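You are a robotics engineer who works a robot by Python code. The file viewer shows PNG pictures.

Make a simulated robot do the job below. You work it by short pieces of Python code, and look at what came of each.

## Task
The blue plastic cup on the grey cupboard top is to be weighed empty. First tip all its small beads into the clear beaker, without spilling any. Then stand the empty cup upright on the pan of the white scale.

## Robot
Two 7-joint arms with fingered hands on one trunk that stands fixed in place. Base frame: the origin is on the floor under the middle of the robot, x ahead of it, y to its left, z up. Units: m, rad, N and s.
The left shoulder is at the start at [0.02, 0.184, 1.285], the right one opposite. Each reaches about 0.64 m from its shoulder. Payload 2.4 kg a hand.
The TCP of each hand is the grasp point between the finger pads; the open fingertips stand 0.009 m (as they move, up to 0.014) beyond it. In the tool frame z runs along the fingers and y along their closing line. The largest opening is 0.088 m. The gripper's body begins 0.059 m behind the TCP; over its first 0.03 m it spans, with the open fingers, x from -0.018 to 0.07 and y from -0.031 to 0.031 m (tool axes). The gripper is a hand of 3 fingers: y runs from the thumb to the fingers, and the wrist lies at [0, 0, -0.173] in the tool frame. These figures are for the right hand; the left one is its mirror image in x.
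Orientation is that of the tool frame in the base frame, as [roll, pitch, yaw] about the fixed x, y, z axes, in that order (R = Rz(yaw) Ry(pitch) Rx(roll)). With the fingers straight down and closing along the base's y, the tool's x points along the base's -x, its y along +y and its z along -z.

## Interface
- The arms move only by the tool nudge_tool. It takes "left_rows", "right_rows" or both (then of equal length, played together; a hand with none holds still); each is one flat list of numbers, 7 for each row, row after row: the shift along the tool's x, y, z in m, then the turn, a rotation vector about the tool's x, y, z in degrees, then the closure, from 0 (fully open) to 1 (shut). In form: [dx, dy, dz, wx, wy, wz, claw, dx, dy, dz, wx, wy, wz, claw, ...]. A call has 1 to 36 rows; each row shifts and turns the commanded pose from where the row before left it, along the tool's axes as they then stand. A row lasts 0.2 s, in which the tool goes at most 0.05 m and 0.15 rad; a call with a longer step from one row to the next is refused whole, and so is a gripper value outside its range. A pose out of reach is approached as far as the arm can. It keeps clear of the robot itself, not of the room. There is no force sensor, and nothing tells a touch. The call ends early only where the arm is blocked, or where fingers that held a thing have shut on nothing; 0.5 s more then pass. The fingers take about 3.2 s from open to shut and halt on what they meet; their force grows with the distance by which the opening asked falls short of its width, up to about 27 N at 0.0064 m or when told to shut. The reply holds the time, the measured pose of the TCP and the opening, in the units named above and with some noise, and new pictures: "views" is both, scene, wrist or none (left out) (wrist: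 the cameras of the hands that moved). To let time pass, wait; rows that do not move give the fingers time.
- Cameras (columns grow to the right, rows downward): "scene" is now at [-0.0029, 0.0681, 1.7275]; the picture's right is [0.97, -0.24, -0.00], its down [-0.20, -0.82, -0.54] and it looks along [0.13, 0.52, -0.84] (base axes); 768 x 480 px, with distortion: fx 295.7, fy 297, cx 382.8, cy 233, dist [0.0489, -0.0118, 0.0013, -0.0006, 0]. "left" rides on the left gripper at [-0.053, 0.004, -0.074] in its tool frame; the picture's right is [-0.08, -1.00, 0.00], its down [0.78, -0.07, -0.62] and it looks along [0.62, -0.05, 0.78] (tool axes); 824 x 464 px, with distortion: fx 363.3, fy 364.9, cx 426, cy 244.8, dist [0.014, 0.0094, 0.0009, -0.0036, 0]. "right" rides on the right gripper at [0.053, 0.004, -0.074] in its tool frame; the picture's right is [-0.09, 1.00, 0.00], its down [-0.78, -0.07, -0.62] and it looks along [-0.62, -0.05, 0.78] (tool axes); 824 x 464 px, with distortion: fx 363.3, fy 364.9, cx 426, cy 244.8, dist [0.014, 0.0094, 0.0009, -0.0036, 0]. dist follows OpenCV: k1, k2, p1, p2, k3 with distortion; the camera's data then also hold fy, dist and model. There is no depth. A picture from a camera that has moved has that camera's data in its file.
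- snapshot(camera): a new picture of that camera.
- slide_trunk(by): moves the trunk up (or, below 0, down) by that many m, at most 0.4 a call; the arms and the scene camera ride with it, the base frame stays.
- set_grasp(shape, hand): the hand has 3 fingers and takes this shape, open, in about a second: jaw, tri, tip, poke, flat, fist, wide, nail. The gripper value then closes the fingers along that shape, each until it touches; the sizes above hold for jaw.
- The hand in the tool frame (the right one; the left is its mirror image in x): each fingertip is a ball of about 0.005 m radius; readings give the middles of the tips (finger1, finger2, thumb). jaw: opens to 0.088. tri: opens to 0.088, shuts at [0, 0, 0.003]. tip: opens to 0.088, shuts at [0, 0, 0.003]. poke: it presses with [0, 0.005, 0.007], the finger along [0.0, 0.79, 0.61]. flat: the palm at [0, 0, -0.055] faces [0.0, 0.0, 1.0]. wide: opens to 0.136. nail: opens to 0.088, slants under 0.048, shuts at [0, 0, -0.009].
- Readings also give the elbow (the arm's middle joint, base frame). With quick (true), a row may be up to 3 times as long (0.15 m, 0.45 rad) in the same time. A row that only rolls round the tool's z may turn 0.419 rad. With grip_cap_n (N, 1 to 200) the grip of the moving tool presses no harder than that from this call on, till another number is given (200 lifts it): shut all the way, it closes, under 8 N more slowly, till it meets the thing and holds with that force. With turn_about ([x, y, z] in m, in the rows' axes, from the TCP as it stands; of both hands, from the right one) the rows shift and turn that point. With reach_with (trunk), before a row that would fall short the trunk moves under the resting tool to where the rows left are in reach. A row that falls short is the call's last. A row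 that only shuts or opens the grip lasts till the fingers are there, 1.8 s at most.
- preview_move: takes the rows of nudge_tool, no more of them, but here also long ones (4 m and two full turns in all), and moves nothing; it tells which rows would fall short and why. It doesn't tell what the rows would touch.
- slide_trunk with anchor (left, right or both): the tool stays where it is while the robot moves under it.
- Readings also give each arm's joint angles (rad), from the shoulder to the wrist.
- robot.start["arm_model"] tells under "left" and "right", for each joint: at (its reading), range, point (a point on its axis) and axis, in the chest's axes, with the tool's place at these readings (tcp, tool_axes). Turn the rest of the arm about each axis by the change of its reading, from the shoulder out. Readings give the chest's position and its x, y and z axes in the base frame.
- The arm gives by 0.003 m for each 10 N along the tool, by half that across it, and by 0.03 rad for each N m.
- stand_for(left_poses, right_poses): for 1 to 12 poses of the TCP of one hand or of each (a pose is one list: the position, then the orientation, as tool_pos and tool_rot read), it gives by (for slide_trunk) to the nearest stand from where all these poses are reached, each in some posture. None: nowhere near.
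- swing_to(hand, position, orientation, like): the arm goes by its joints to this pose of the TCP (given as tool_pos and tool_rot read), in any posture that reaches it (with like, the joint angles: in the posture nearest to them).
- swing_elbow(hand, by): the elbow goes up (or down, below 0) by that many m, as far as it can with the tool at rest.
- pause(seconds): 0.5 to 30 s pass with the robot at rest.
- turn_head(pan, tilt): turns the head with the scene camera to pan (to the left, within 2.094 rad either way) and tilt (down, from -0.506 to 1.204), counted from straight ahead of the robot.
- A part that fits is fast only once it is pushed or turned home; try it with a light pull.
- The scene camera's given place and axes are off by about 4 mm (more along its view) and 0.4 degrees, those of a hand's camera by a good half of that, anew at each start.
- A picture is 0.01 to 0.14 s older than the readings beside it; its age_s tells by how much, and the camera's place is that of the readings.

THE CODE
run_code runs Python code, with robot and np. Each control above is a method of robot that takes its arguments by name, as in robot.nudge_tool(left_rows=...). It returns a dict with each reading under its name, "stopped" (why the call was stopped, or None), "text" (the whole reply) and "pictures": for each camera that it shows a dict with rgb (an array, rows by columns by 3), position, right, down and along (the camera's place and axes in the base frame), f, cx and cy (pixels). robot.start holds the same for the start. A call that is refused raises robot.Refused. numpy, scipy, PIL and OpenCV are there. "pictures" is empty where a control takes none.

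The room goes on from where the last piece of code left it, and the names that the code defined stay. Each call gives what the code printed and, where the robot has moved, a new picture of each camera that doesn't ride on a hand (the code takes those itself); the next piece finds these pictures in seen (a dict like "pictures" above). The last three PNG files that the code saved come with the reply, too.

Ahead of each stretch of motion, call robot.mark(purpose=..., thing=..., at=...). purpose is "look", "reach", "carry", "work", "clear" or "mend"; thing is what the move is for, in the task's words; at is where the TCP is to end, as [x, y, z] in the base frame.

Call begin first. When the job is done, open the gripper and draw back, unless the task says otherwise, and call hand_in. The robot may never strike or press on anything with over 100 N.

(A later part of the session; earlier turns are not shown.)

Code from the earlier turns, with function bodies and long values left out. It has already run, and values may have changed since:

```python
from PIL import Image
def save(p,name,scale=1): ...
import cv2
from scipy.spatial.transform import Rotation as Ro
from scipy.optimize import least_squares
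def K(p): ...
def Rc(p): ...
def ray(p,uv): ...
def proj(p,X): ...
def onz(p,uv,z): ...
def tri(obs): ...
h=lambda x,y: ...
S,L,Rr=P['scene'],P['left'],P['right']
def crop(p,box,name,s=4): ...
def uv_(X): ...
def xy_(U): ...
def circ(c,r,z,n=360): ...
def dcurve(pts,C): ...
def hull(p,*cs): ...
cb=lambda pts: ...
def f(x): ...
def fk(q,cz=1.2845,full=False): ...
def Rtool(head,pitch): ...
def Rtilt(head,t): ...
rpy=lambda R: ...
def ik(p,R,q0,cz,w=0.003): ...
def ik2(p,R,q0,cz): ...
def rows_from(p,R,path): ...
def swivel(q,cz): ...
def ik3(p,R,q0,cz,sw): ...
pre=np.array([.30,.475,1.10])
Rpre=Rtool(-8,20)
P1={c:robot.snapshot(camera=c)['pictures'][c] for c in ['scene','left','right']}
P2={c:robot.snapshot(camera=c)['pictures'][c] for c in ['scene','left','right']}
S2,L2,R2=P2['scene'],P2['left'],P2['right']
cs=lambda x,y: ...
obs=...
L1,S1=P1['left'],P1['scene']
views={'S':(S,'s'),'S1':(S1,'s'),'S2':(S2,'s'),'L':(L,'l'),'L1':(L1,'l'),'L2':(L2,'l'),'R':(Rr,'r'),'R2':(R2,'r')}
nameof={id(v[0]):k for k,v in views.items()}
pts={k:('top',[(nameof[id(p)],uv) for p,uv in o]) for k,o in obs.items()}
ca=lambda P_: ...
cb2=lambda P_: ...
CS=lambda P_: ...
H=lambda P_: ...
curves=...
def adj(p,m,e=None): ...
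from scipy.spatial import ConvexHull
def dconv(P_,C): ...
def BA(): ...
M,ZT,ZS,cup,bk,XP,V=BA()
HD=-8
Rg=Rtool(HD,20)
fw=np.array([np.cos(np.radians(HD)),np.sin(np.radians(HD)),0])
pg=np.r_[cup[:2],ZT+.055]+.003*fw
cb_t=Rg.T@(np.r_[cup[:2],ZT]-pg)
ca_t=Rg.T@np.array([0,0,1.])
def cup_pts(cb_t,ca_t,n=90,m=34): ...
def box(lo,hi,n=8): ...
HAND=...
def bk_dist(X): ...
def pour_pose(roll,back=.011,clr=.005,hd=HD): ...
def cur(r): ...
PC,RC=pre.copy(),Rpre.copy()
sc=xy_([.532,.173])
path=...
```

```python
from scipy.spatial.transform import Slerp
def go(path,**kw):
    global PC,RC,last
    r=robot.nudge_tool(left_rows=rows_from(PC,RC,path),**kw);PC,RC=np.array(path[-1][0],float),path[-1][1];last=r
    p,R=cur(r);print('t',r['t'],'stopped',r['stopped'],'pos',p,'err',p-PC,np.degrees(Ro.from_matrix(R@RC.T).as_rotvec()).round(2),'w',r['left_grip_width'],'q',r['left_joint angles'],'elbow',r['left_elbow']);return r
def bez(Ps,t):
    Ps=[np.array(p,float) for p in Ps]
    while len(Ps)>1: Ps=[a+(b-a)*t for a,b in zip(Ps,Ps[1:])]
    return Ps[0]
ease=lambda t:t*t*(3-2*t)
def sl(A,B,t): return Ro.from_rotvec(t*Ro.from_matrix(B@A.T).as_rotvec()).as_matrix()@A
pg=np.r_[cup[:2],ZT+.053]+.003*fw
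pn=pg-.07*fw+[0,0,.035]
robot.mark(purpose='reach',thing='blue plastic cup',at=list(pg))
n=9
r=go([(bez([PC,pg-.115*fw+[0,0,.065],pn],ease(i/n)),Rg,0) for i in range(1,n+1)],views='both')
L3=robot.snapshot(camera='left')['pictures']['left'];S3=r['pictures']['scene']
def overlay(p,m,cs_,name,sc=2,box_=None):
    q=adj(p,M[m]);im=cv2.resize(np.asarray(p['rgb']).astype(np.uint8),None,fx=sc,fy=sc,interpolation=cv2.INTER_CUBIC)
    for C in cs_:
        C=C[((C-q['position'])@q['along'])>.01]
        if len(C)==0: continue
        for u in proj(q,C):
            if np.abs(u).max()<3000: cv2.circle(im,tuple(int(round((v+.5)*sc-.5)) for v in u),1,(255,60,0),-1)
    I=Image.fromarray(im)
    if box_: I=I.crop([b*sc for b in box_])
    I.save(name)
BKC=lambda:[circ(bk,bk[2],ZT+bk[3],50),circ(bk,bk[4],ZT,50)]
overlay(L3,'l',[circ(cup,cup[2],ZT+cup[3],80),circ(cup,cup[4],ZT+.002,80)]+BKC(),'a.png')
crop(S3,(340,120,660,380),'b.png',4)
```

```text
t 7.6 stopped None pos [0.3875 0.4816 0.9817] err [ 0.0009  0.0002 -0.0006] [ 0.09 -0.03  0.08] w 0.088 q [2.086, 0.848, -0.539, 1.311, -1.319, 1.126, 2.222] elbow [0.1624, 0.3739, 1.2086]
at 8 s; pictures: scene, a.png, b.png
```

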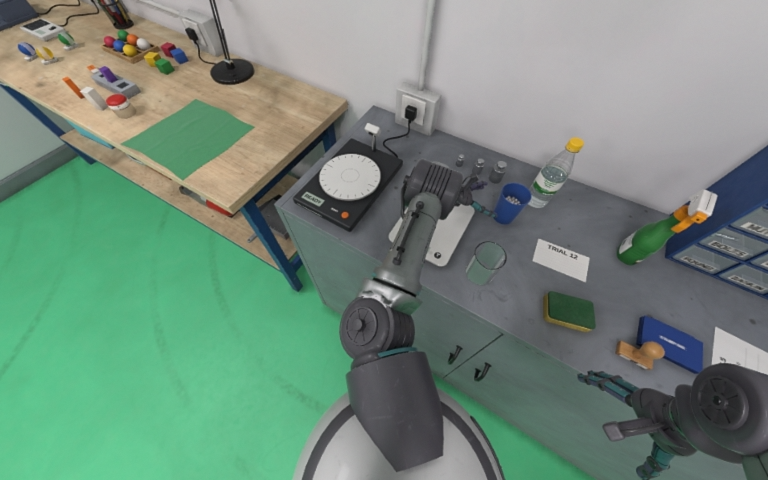

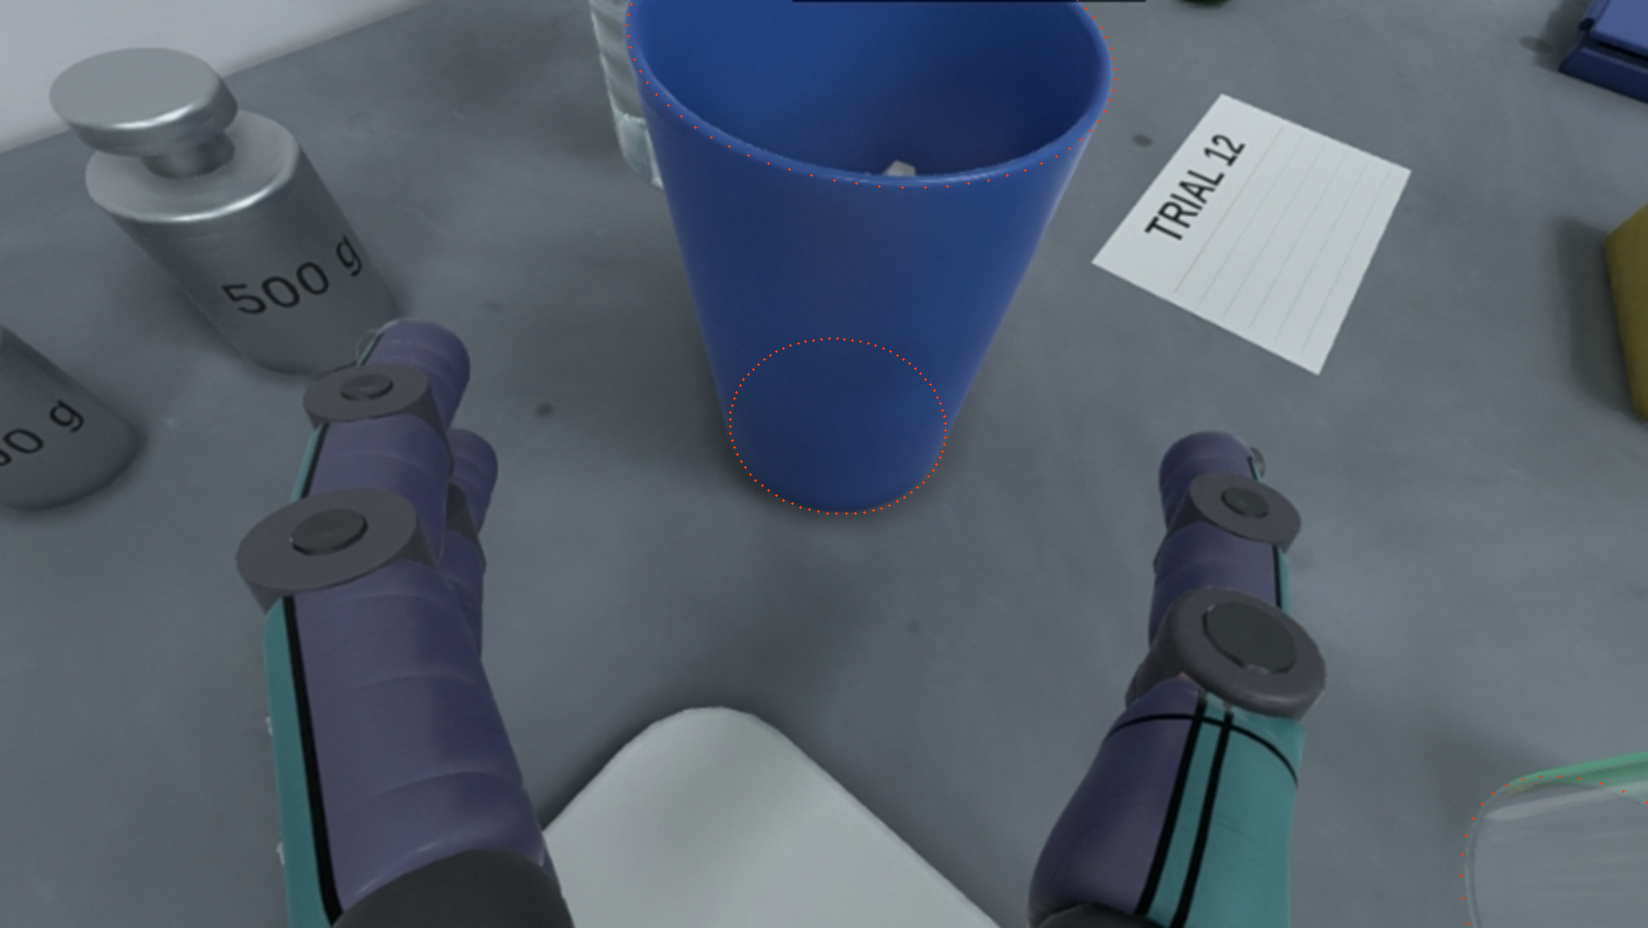

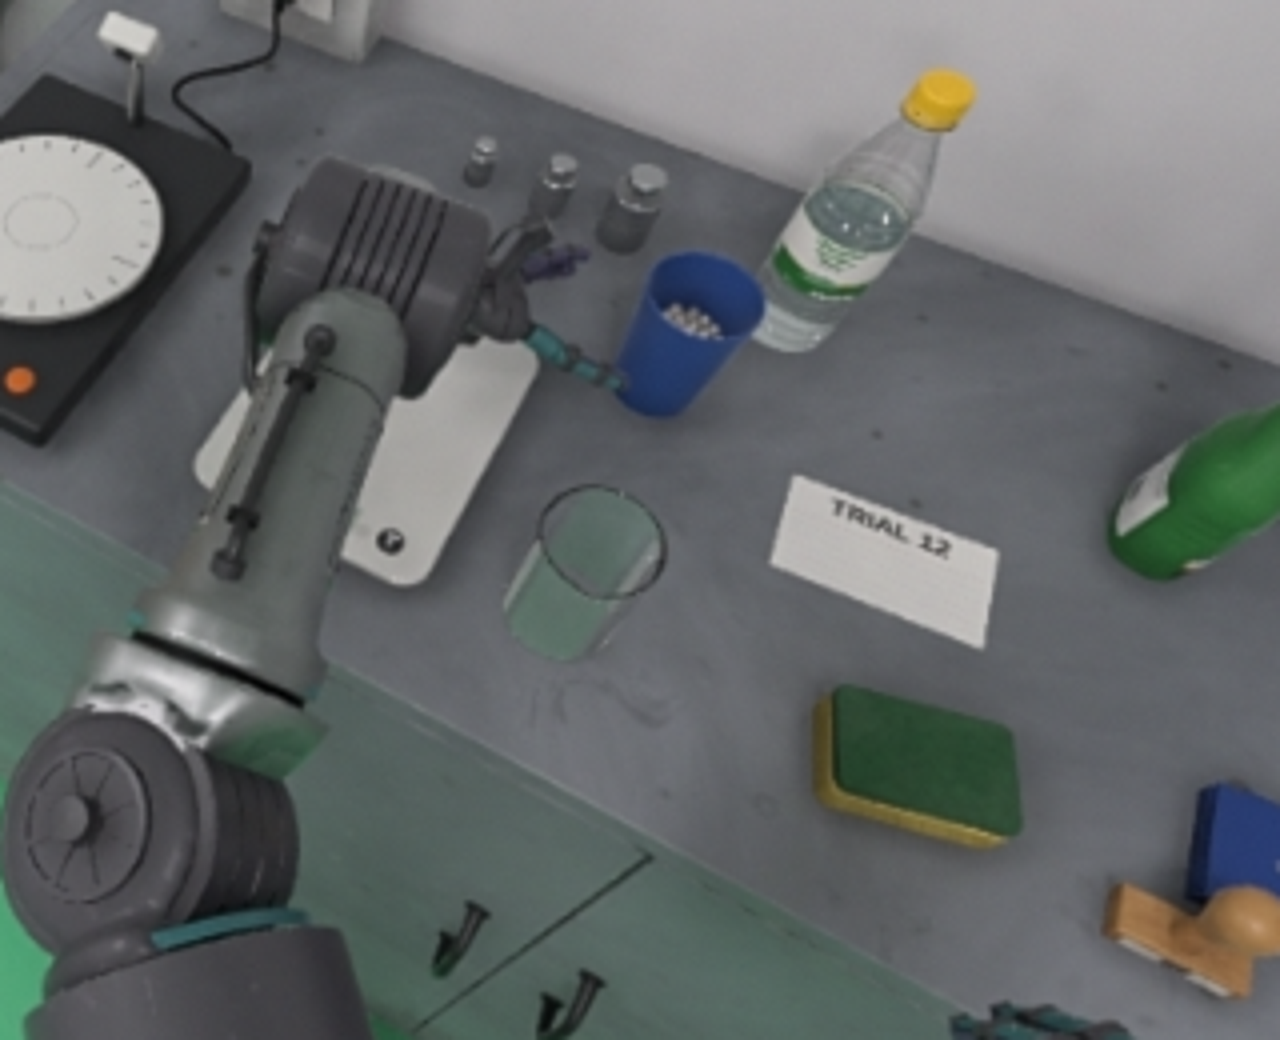

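```python
n=7
path=[(bez([PC,pg-.035*fw+[0,0,.01],pg],ease(i/n)),Rg,0) for i in range(1,n+1)]+[(pg,Rg,1)]
r=go(path,grip_cap_n=14,views='both');print(r['left_fingertips'])
L4=robot.snapshot(camera='left')['pictures']['left'];S4=r['pictures']['scene'];r4=r
overlay(L4,'l',[circ(cup,cup[2],ZT+cup[3],160),circ(cup,cup[4],ZT+.002,80)]+BKC(),'a.png')
overlay(S4,'s',[circ(cup,cup[2],ZT+cup[3],30)],'b.png',6,(420,140,580,300))
```

```text
t 11.7 stopped None pos [0.457  0.4721 0.9474] err [0.0011 0.0005 0.0001] [0.17 0.02 0.18] w 0.0567 q [1.66, 0.763, -0.246, 0.866, -1.241, 0.998, 2.419] elbow [0.1892, 0.3522, 1.1421]
[[-0.0084, 0.0344, 0.003], [0.0078, 0.0342, 0.0039], [0.0003, -0.0347, 0.0017]]
at 12 s; pictures: scene, a.png, b.png
```

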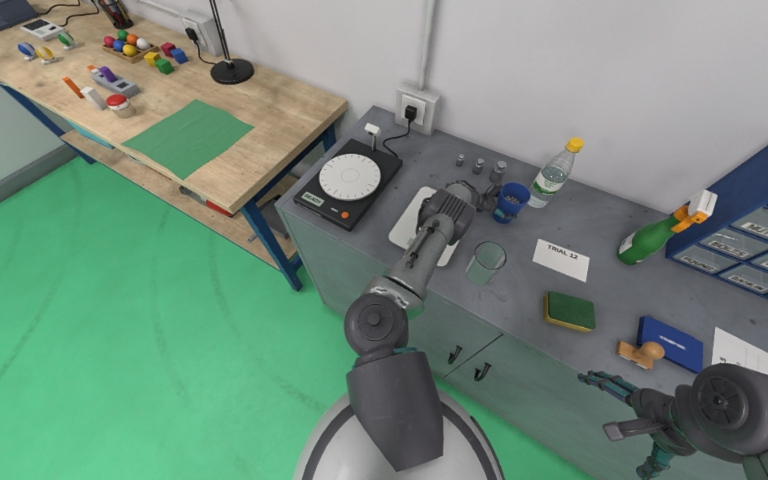

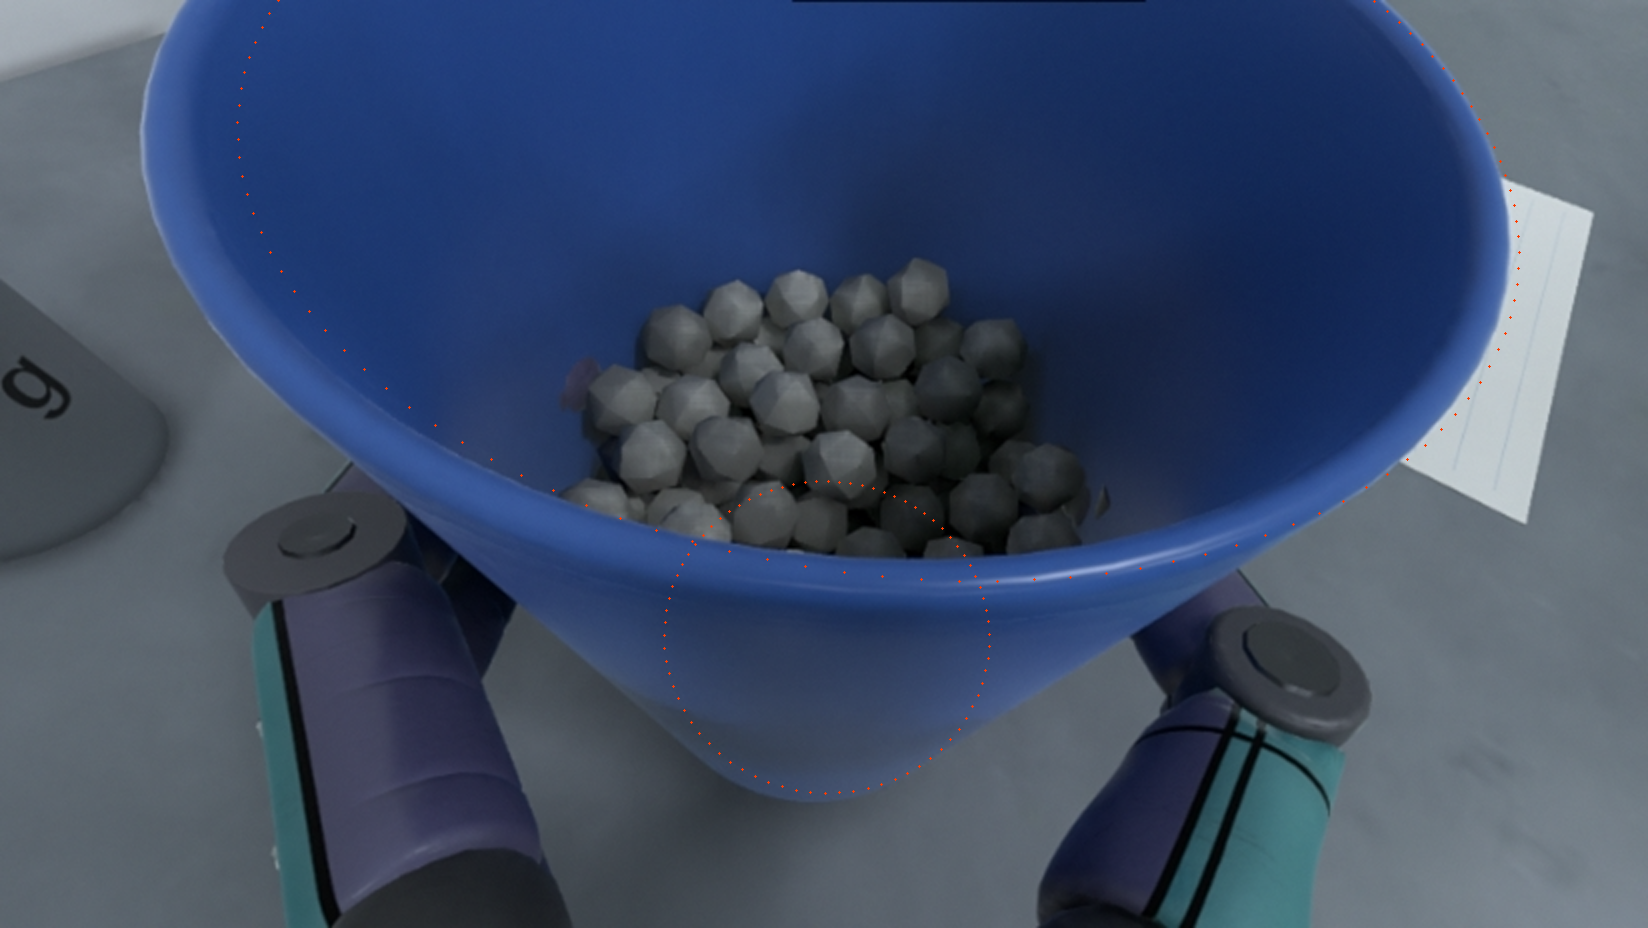

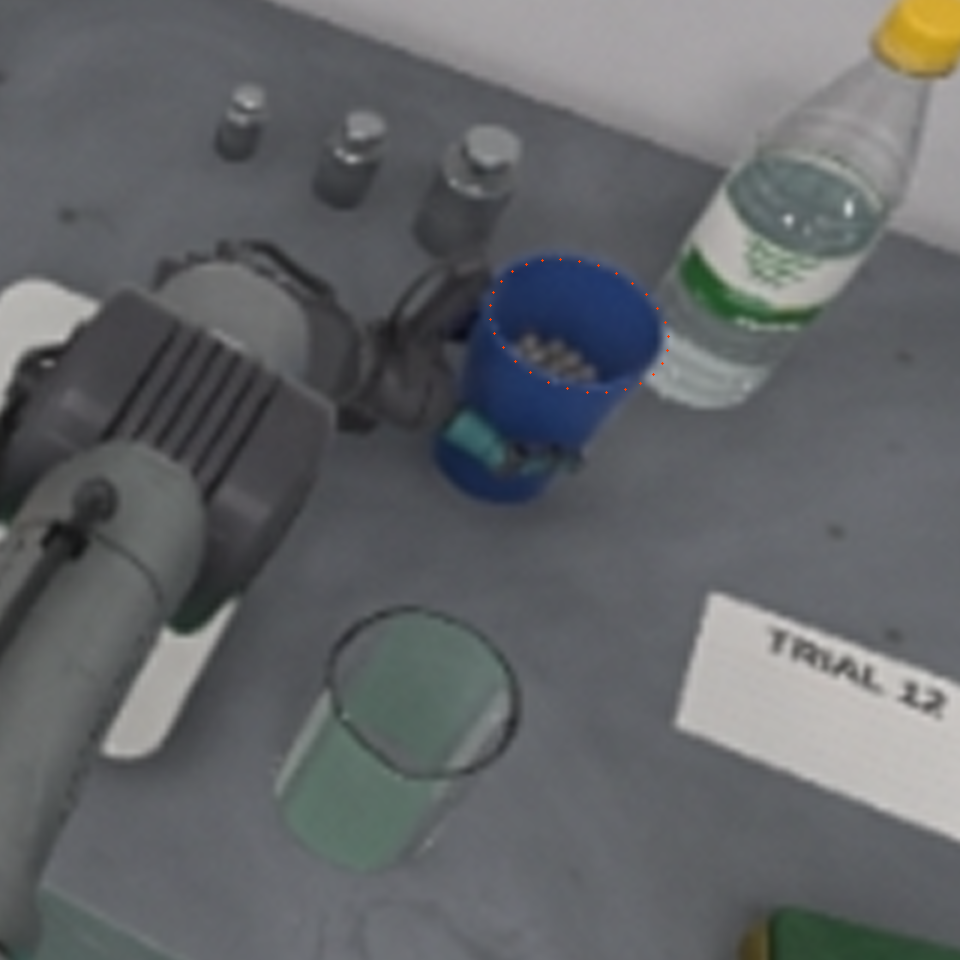

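```python
def toolcam(p,r):
    q=adj(p,M['l']);pt,R=cur(r);o=dict(q)
    o.update(position=R.T@(q['position']-pt),right=R.T@q['right'],down=R.T@q['down'],along=R.T@q['along']);return o
TC=toolcam(r4['pictures']['left'],r4);print({k:TC[k] for k in('position','right','down','along')})
def bluemask(p):
    a=cv2.GaussianBlur(np.asarray(p['rgb']).astype(np.float32),(0,0),.8);return ((a[...,2]-a[...,0])/(a[...,2]+a[...,0]+1)>.2)&(a[...,1]>a[...,0]*1.2)
def ring(c,a,rad,n=180):
    e1=np.cross([0,1.,0],a);e1/=np.linalg.norm(e1);e2=np.cross(a,e1);t=np.linspace(0,2*np.pi,n)
    return c+rad*(np.outer(np.cos(t),e1)+np.outer(np.sin(t),e2))
def fitcup(outer,inner,verb=True):
    def un(x):
        a=Ro.from_rotvec(Rg.T@(Rtool(HD,0)[:,1]*x[3]+fw*x[4])).apply(Rg.T@[0,0,1.]);return x[:3]-a*.053,a
    def f(x):
        b,a=un(x)
        C=np.vstack([ring(b+a*(cup[3]-.0005),a,cup[2]),ring(b+a*.002,a,cup[4])])
        I=ring(b+a*(cup[3]+.0005),a,cup[2]-.0017)
        return np.r_[dconv(outer,proj(TC,C)),dconv(inner,proj(TC,I))]
    r=least_squares(f,[0,0,-.003,0,0],x_scale=[.001]*3+[.01]*2)
    if verb: print('mid',r.x[:3],'tilt fwd,right deg',np.degrees(r.x[3:]),r.fun.round(1))
    return un(r.x)
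outer=H([(184,3),(141,130),(170,255),(260,375),(560,640),(690,750),(760,792),(820,801),(890,786),(1000,720),(1100,657),(1350,500),(1460,385),(1509,250),(1470,110),(1375,3)])
inner=H([(600,507),(750,546),(900,559),(1050,550),(1200,517)])
cb_t,ca_t=fitcup(outer,inner);p,R=cur(r4);print('base',p+R@cb_t,'axis',R@ca_t)
```

```text
{'position': array([-0.0507,  0.0039, -0.0743]), 'right': array([-0.0845, -0.9964, -0.0035]), 'down': array([ 0.778 , -0.0638, -0.6251]), 'along': array([ 0.6226, -0.0555,  0.7806])}
mid [ 0.0004  0.0019 -0.0059] tilt fwd,right deg [-0.2457 -0.2557] [ 1.3  0.9 -1.  -2.5  0.3 -0.1 -0.3  0.1  1.6  1.8  1.  -0.8 -3.8  0.6  1.6 -0.2 -0.7  1.7  1.6  0.8  0.4]
base [0.4518 0.4746 0.896 ] axis [-0.0033  0.002   1.    ]
at 12 s; pictures: none, as the robot has not moved
```

```python
AZ=-118;BETA=25
def Rup(hd):
    R=Rtool(hd,20);a=R@ca_t;v=np.cross(a,[0,0,1.]);return Ro.from_rotvec(v).as_matrix()@R
def pour2(t,back=.011,clr=.0045,z=None):
    az=np.radians(AZ);d=np.array([np.cos(az),np.sin(az),0]);tr=np.radians(t)
    R=Ro.from_rotvec(tr*np.cross([0,0,1.],d)).as_matrix()@Rup(AZ+90-BETA)
    a=R@ca_t;lip=R@cb_t+a*cup[3]+cup[2]*(d*np.cos(tr)-np.array([0,0,np.sin(tr)]))
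    X=cup_pts(cb_t,ca_t)@R.T;Hn=HAND@R.T
    P_=lambda z:np.r_[bk[:2],ZT+bk[3]+z]-back*d-lip
    if z is None:
        z=.07
        while z>-.006 and bk_dist(X+P_(z-.0005)).min()>clr and bk_dist(Hn+P_(z-.0005)).min()>clr+.002: z-=.0005
    p=P_(z)
    return p,R,dict(lipz=round(z,4),cup=round(float(bk_dist(X+p).min()),4),hand=round(float(bk_dist(Hn+p).min()),4),low=round(float((X+p)[:,2].min()),3),hlow=round(float((Hn+p)[:,2].min()),3))
q=np.array(last['left_joint angles'])
q,e=ik(np.array([.41,.44,1.0]),sl(Rg,pour2(50)[1],.4),q,1.155)
for t in (40,50,60,70,80,90,100,110,120,130):
    p,R,i=pour2(t);q,e=ik(p,R,q,1.155);print(t,p,i,q.round(2),fk(q,1.155,True)[2][3].round(2))
path=[(PC+[0,0,.05],Rg,1)]+[pour2(t)[:2]+(1,) for t in (50,70,90,110,130,90,50)]+[(np.r_[sc,1.0],Rup(10),1),(np.r_[sc,.968],Rup(10),1)]
print(robot.preview_move(left_rows=rows_from(PC,RC,path))['text'])
```

```text
40 [0.3507 0.3837 1.0337] {'lipz': 0.0605, 'cup': 0.0244, 'hand': 0.0067, 'low': 0.978, 'hlow': 0.995} [ 2.33  0.5  -0.84  1.65 -1.64  1.34  1.47] [0.18 0.32 1.28]
50 [0.3517 0.3856 1.0334] {'lipz': 0.05, 'cup': 0.0259, 'hand': 0.0069, 'low': 0.981, 'hlow': 0.99} [ 2.36  0.47 -0.85  1.74 -1.56  1.28  1.25] [0.18 0.31 1.29]
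60 [0.3518 0.3858 1.0113] {'lipz': 0.0175, 'cup': 0.0047, 'hand': 0.008, 'low': 0.964, 'hlow': 0.965} [ 2.32  0.48 -0.8   1.81 -1.41  1.23  0.96] [0.18 0.31 1.28]
70 [0.3511 0.3845 1.0166] {'lipz': 0.0125, 'cup': 0.0048, 'hand': 0.0134, 'low': 0.976, 'hlow': 0.969} [ 2.34  0.44 -0.81  1.91 -1.28  1.22  0.72] [0.18 0.3  1.29]
80 [0.3495 0.3816 1.022 ] {'lipz': 0.008, 'cup': 0.0047, 'hand': 0.0169, 'low': 0.988, 'hlow': 0.975} [ 2.35  0.41 -0.81  2.01 -1.14  1.25  0.48] [0.18 0.3  1.29]
90 [0.3472 0.3772 1.0272] {'lipz': 0.004, 'cup': 0.005, 'hand': 0.018, 'low': 0.994, 'hlow': 0.979} [ 2.34  0.37 -0.8   2.1  -1.01  1.32  0.24] [0.19 0.29 1.29]
100 [0.3442 0.3715 1.0309] {'lipz': -0.0005, 'cup': 0.0046, 'hand': 0.0182, 'low': 0.99, 'hlow': 0.983} [ 2.31  0.35 -0.78  2.17 -0.88  1.41  0.02] [0.19 0.28 1.29]
110 [0.3405 0.3646 1.0338] {'lipz': -0.0045, 'cup': 0.0049, 'hand': 0.0153, 'low': 0.986, 'hlow': 0.987} [ 2.27  0.34 -0.75  2.24 -0.76  1.54 -0.2 ] [0.2  0.28 1.28]
120 [0.3364 0.3568 1.0378] {'lipz': -0.006, 'cup': 0.0072, 'hand': 0.0114, 'low': 0.984, 'hlow': 0.988} [ 2.22  0.33 -0.71  2.29 -0.67  1.68 -0.39] [0.21 0.28 1.27]
130 [0.3318 0.3483 1.0416] {'lipz': -0.006, 'cup': 0.0064, 'hand': 0.0101, 'low': 0.984, 'hlow': 0.98} [ 2.16  0.33 -0.67  2.33 -0.59  1.83 -0.57] [0.21 0.28 1.26]
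every row is in reach
left fingertips at the last pose, as now bent (base frame): [[0.254, 0.533, 0.975], [0.248, 0.532, 0.96], [0.262, 0.464, 0.967]]
at 12 s; pictures: scene
```

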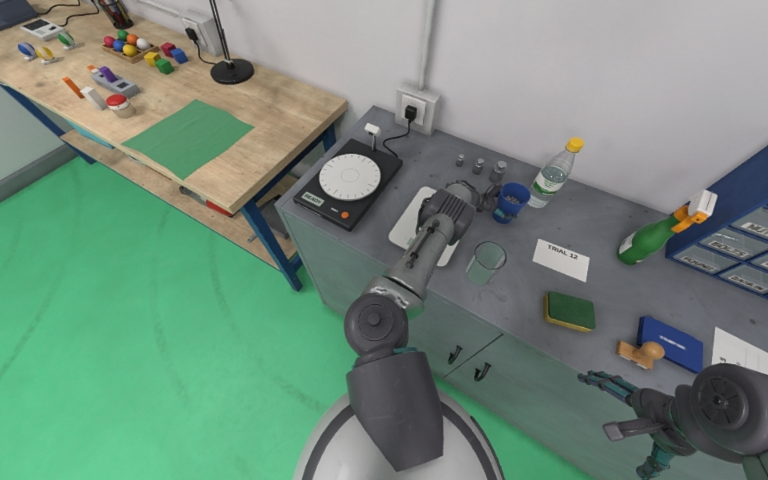

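```python
for uv in [(1290,660),(1369,700),(1344,745),(1300,925),(1240,570),(1040,890),(223,560),(262,920)]:
    o,d=ray(TC,h(*uv));x=-.006 if uv[0]>800 else -.014;print(uv,o+d*(x-o[0])/d[0])
HAND=np.vstack([box([-.008,-.052,-.06],[.008,-.033,-.012],12),box([-.008,-.046,-.012],[.008,-.033,.008],8),box([-.018,.033,-.06],[.018,.052,.01]),box([-.018,-.033,-.12],[.018,.033,-.055]),box([-.072,-.016,-.1],[-.018,.02,-.059]),box([-.05,-.05,-.22],[.05,.05,-.115])])
def clear(path):
    X=cup_pts(cb_t,ca_t)
    for p,R,c in path: print(np.array(p),'tilt %.0f cup %.4f hand %.4f low %.3f'%(np.degrees(np.arccos(min(1,(R@ca_t)[2]))),bk_dist(X@R.T+p).min(),bk_dist(HAND@R.T+p).min(),(X@R.T+p)[:,2].min()))
p50,R50,i=pour2(48,back=.024,z=.028);print(p50,i)
n=20
carry=[]
for k in range(1,n+1):
    e=ease(k/n);carry.append((bez([PC,PC+[0,0,.07],p50+[.025,.04,.003],p50],e),sl(RC,R50,ease(np.clip((k/n-.22)/.78,0,1))),1))
clear(carry);rw=np.array(rows_from(PC,RC,carry)).reshape(-1,7);print(np.linalg.norm(rw[:,3:6],axis=1).max())
```

```text
(1290, 660) [-0.006  -0.0359 -0.0366]
(1369, 700) [-0.006  -0.0405 -0.0401]
(1344, 745) [-0.006  -0.0362 -0.0442]
(1300, 925) [-0.006  -0.0266 -0.0565]
(1240, 570) [-0.006  -0.0362 -0.0263]
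(1040, 890) [-0.006  -0.0112 -0.0551]
(223, 560) [-0.014   0.0414 -0.0396]
(262, 920) [-0.014   0.0263 -0.0605]
[0.3576 0.3968 1.0093] {'lipz': 0.028, 'cup': 0.0147, 'hand': 0.0135, 'low': 0.956, 'hlow': 0.97}
[0.4559 0.4716 0.9488] tilt 0 cup 0.1291 hand 0.0787 low 0.897
[0.4558 0.4716 0.953 ] tilt 0 cup 0.1292 hand 0.0786 low 0.901
[0.4552 0.4713 0.9592] tilt 0 cup 0.1291 hand 0.0782 low 0.908
[0.4537 0.4705 0.9668] tilt 0 cup 0.1282 hand 0.0773 low 0.915
[0.451  0.4692 0.9749] tilt 0 cup 0.1259 hand 0.0759 low 0.923
[0.4469 0.4671 0.9829] tilt 1 cup 0.1220 hand 0.0758 low 0.931
[0.4412 0.464  0.9903] tilt 3 cup 0.1163 hand 0.0767 low 0.937
[0.434  0.46   0.9967] tilt 6 cup 0.1091 hand 0.0742 low 0.943
[0.4255 0.455  1.0018] tilt 10 cup 0.1003 hand 0.0691 low 0.947
[0.4162 0.4492 1.0057] tilt 14 cup 0.0903 hand 0.0641 low 0.949
[0.4064 0.4428 1.0083] tilt 19 cup 0.0793 hand 0.0572 low 0.951
[0.3967 0.4358 1.0099] tilt 23 cup 0.0679 hand 0.0484 low 0.952
[0.3875 0.4287 1.0106] tilt 28 cup 0.0566 hand 0.0394 low 0.953
[0.3794 0.4217 1.0108] tilt 33 cup 0.0460 hand 0.0313 low 0.954
[0.3724 0.4151 1.0106] tilt 37 cup 0.0366 hand 0.0252 low 0.954
[0.3669 0.4091 1.0102] tilt 40 cup 0.0287 hand 0.0212 low 0.955
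[0.3627 0.404  1.0099] tilt 44 cup 0.0226 hand 0.0187 low 0.955
[0.3598 0.4002 1.0096] tilt 46 cup 0.0182 hand 0.0159 low 0.956
[0.3582 0.3977 1.0094] tilt 47 cup 0.0155 hand 0.0141 low 0.956
[0.3576 0.3968 1.0093] tilt 48 cup 0.0147 hand 0.0135 low 0.956
6.239026603258845
at 12 s; pictures: none, as the robot has not moved
```

```python
robot.mark(purpose='carry',thing='blue plastic cup',at=list(p50))
r=go(carry,views='both');print(r['left_fingertips'])
def show(r):
    global LL,SS,RR
    LL,SS,RR=[robot.snapshot(camera=c)['pictures'][c] for c in('left','scene','right')]
    p,R=cur(r);b=p+R@cb_t;a=R@ca_t
    overlay(LL,'l',[ring(b+a*cup[3],a,cup[2]),ring(b+a*.002,a,cup[4],40)]+BKC(),'a.png')
    overlay(SS,'s',[ring(b+a*cup[3],a,cup[2],24),circ(bk,bk[2],ZT+bk[3],24)],'b.png',8,(430,185,560,305))
    crop(RR,(664,0,824,160),'c.png',4)
show(r)
```

```text
t 16.0 stopped None pos [0.3585 0.397  1.0091] err [ 0.0009  0.0002 -0.0002] [-0.1  -0.13 -0.19] w 0.056 q [2.304, 0.583, -0.759, 1.621, -1.607, 1.23, 1.29] elbow [0.1739, 0.3309, 1.2671]
[[-0.0084, 0.0344, 0.003], [0.0078, 0.0342, 0.0039], [0.0003, -0.0347, 0.0017]]
at 16 s; pictures: scene, a.png, b.png, c.png
```

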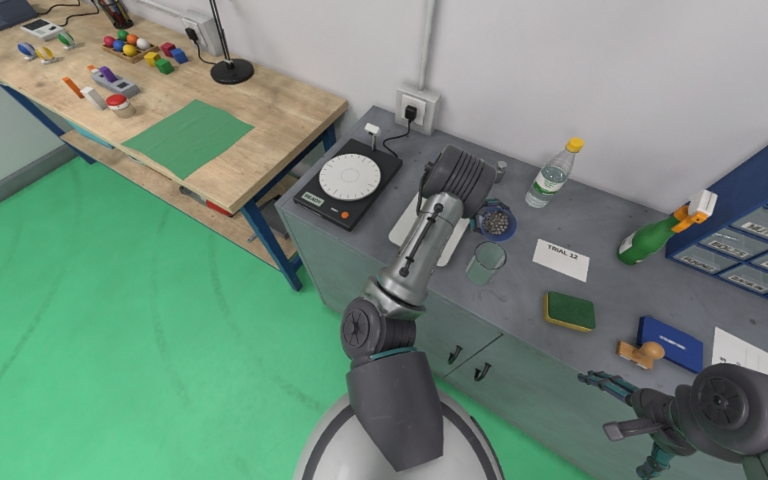

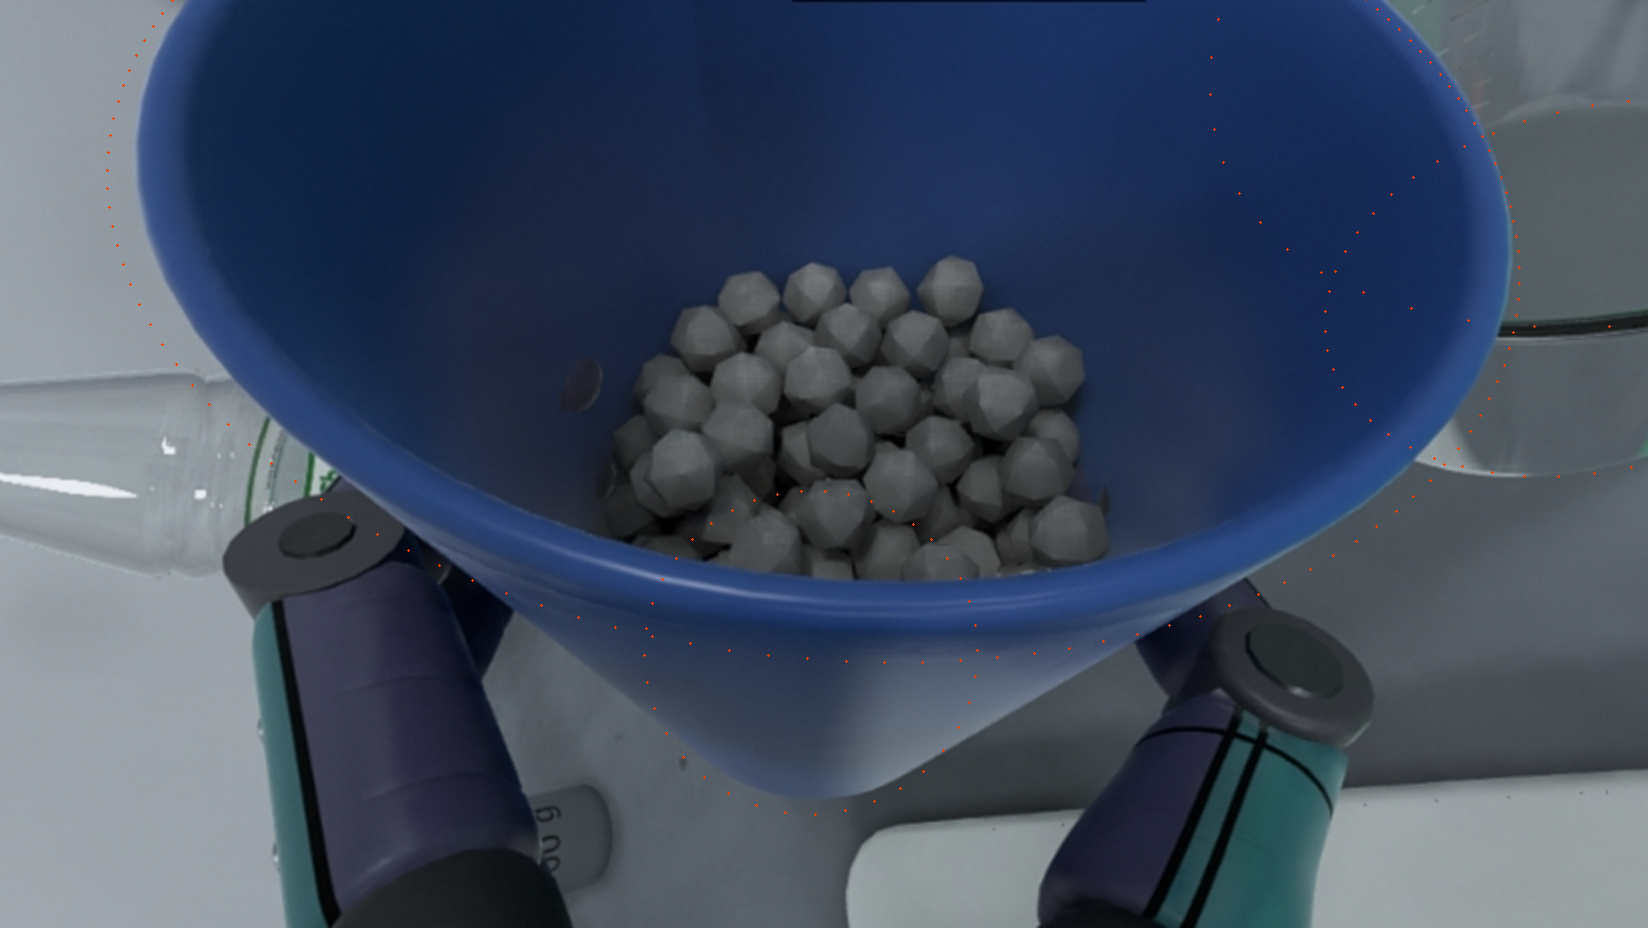

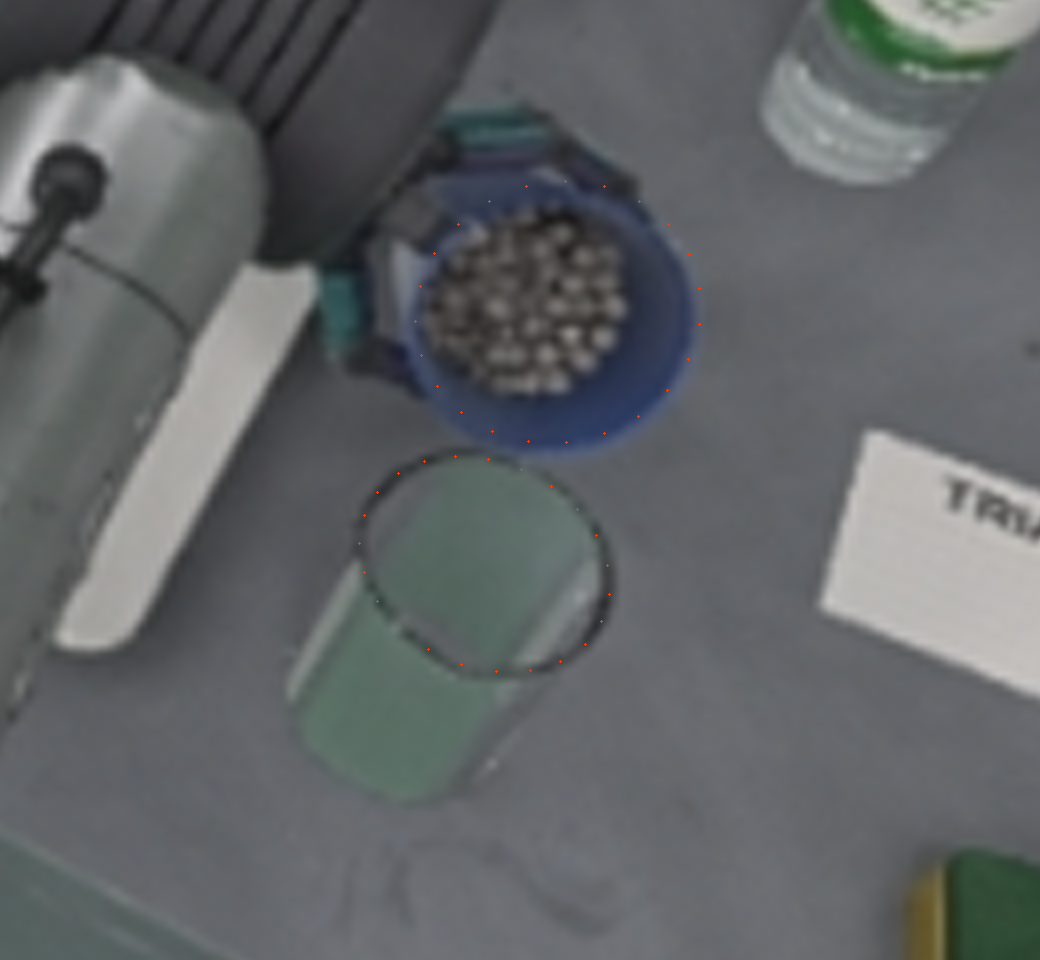

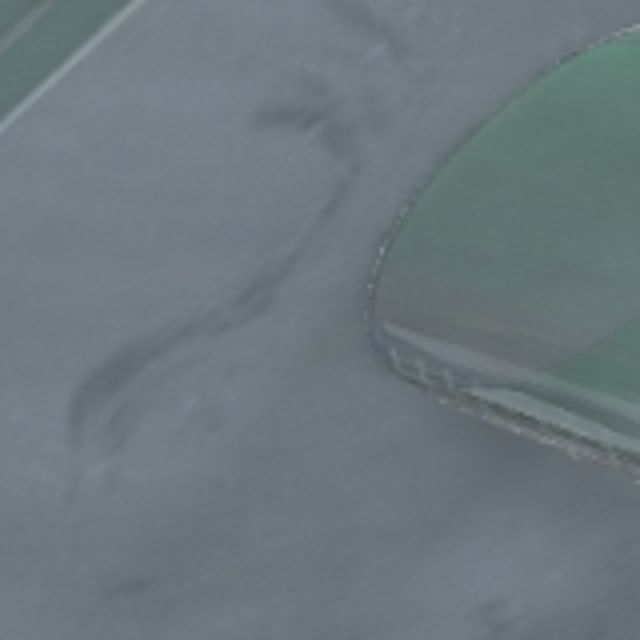

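```python
TC['position']=np.array([-.053,.004,-.074])+Rc(TC)@M['l'][:3]
outer=H([(186,3),(137,150),(170,280),(260,398),(560,648),(690,750),(760,789),(820,798),(890,783),(1000,722),(1100,662),(1350,510),(1460,400),(1511,255),(1470,105),(1387,3)])
inner=H([(600,526),(750,566),(900,581),(1050,570),(1200,535)])
cb_old,ca_old=cb_t,ca_t
cb_t,ca_t=fitcup(outer,inner)
ts=np.arange(55,141,5.);BACK=.0155
zs=np.array([pour2(t,back=BACK,clr=.0042)[2]['lipz'] for t in ts]);print(np.c_[ts,zs].T)
```

```text
mid [-0.0011  0.0005 -0.0057] tilt fwd,right deg [-0.8663 -0.5561] [ 1.   0.5 -1.2 -2.3  1.6  1.5  0.   0.1  1.1  1.8  0.6 -2.5 -3.4 -0.2  1.3  1.9 -2.   1.2  2.7  1.7  1.3]
[[ 55.      60.      65.      70.      75.      80.      85.      90.      95.     100.     105.     110.     115.     120.     125.     130.     135.
  140.    ]
 [  0.0175   0.015    0.013    0.011    0.009    0.007    0.0055   0.004    0.0025   0.0005  -0.001   -0.003   -0.0045  -0.006   -0.006   -0.006   -0.006
   -0.006 ]]
at 16 s; pictures: none, as the robot has not moved
```

```python
pf=np.polyfit(ts,zs,3)
def pp(t):
    k=ease(np.clip((t-48)/17,0,1))
    return pour2(t,back=.024+(BACK-.024)*k,z=float(np.polyval(pf,t))+.0065*(1-k))[:2]+(1,)
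tt=[50,52.5,55,57.5,60,62,64,66,68,69.5,71,72.5,74,75.3,76.6,77.8,79,80]
path=[pp(t) for t in tt];clear(path[::3])
robot.mark(purpose='work',thing='tip the beads from the blue cup into the clear beaker',at=list(pp(130)[0]))
r=go(path);show(r)
```

```text
[0.3585 0.3987 1.0085] tilt 50 cup 0.0128 hand 0.0170 low 0.956
[0.3565 0.3949 1.0105] tilt 57 cup 0.0082 hand 0.0172 low 0.961
[0.3546 0.3914 1.0125] tilt 64 cup 0.0049 hand 0.0174 low 0.967
[0.3541 0.3903 1.0161] tilt 69 cup 0.0048 hand 0.0198 low 0.974
[0.3535 0.3892 1.0191] tilt 74 cup 0.0048 hand 0.0214 low 0.980
[0.3528 0.388  1.0214] tilt 78 cup 0.0048 hand 0.0225 low 0.985
t 20.2 stopped None pos [0.3526 0.3882 1.0223] err [ 0.0002  0.0011 -0.0005] [-0.07 -0.05  0.07] w 0.056 q [2.428, 0.482, -0.771, 1.986, -1.185, 1.14, 0.44] elbow [0.1669, 0.3097, 1.2948]
at 20 s; pictures: scene, a.png, b.png, c.png
```

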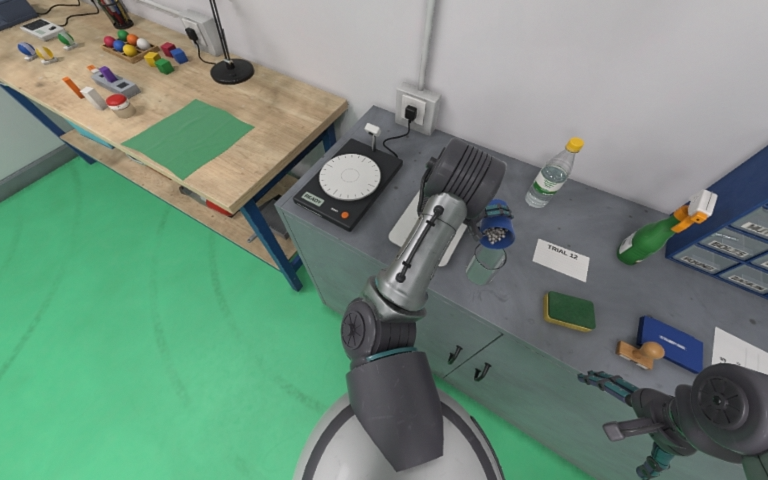

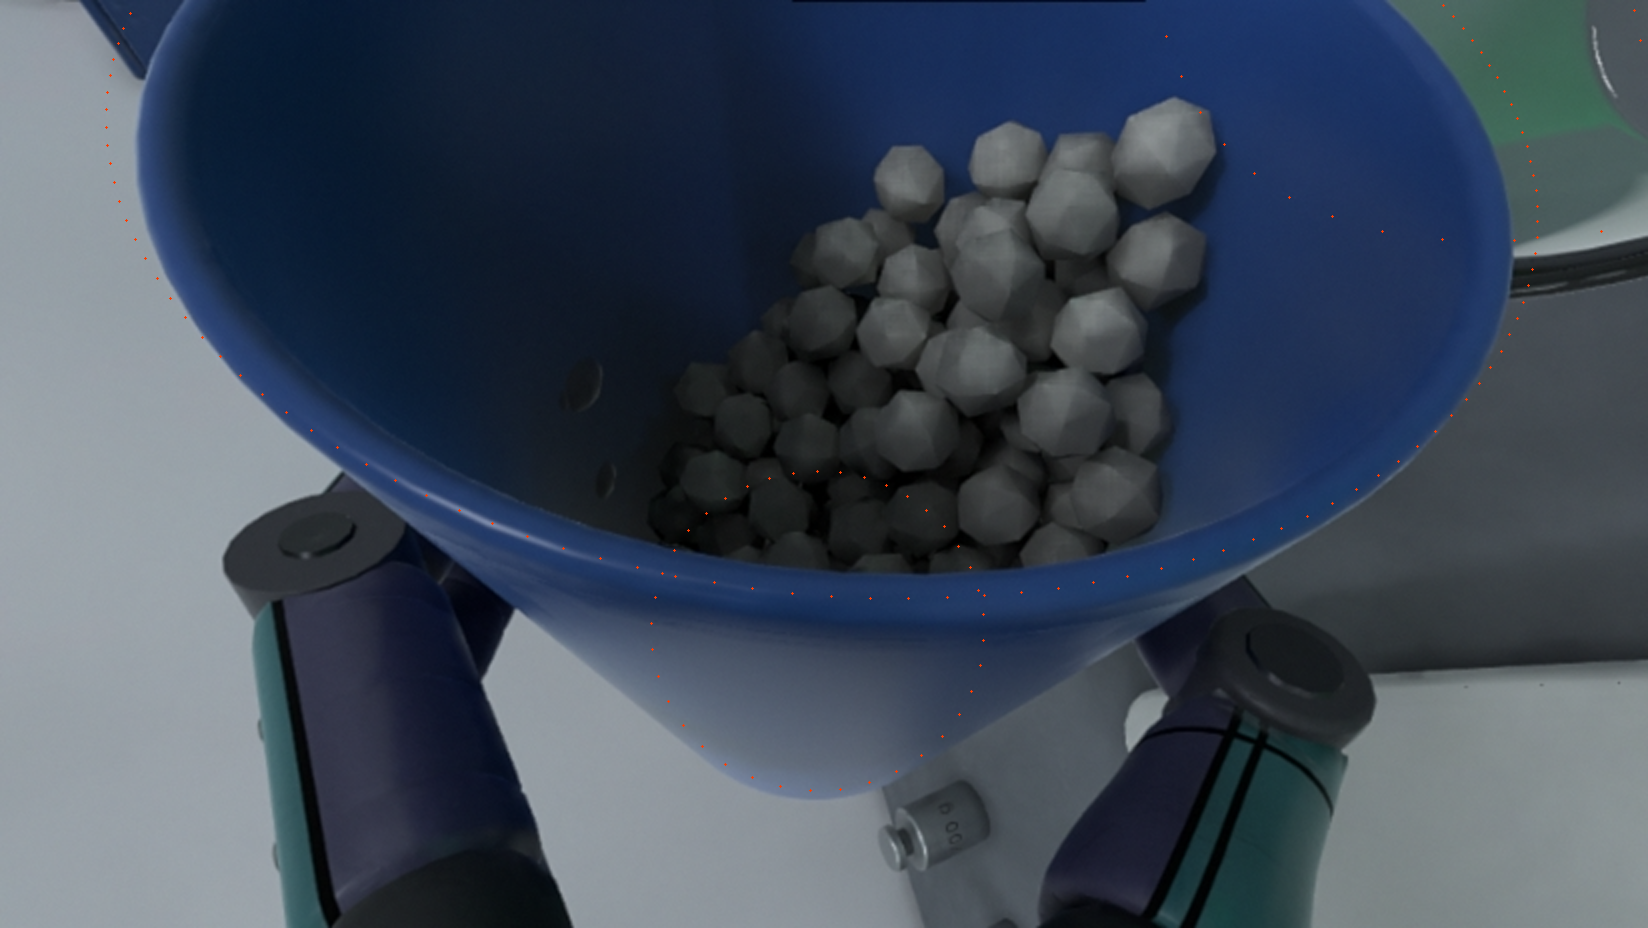

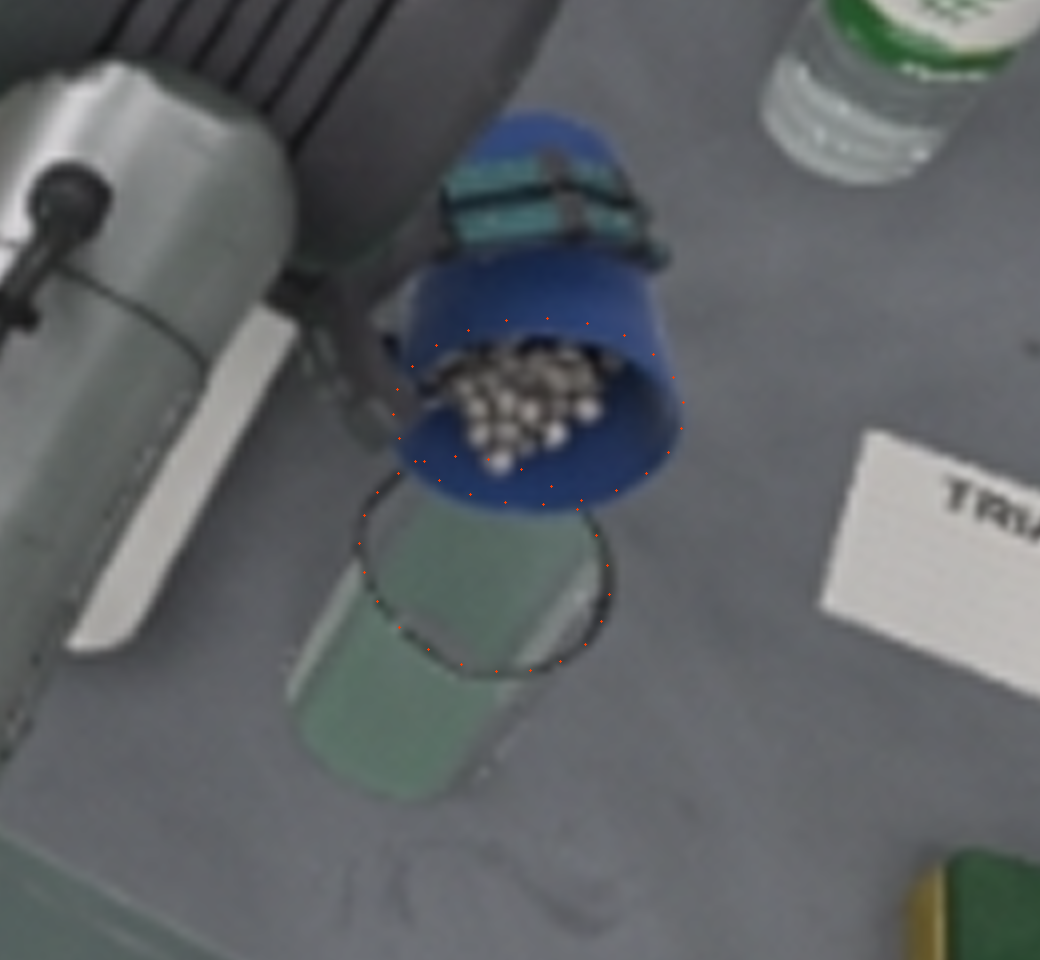

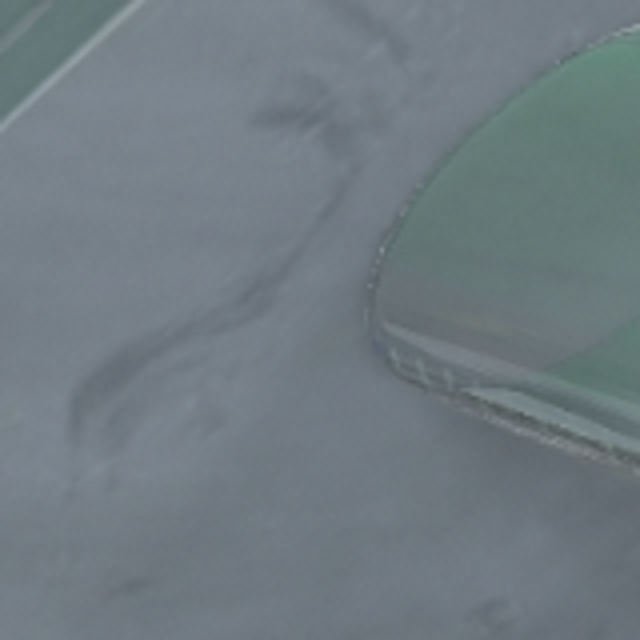

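```python
r=go([pp(t) for t in np.linspace(80,98,37)[1:]]);show(r)
```

```text
t 31.5 stopped None pos [0.3484 0.3776 1.0325] err [ 0.001  -0.0003  0.0001] [-0.5   0.3   0.09] w 0.0556 q [2.416, 0.442, -0.752, 2.142, -0.942, 1.274, 0.002] elbow [0.1742, 0.3021, 1.2984]
at 32 s; pictures: scene, a.png, b.png, c.png
```

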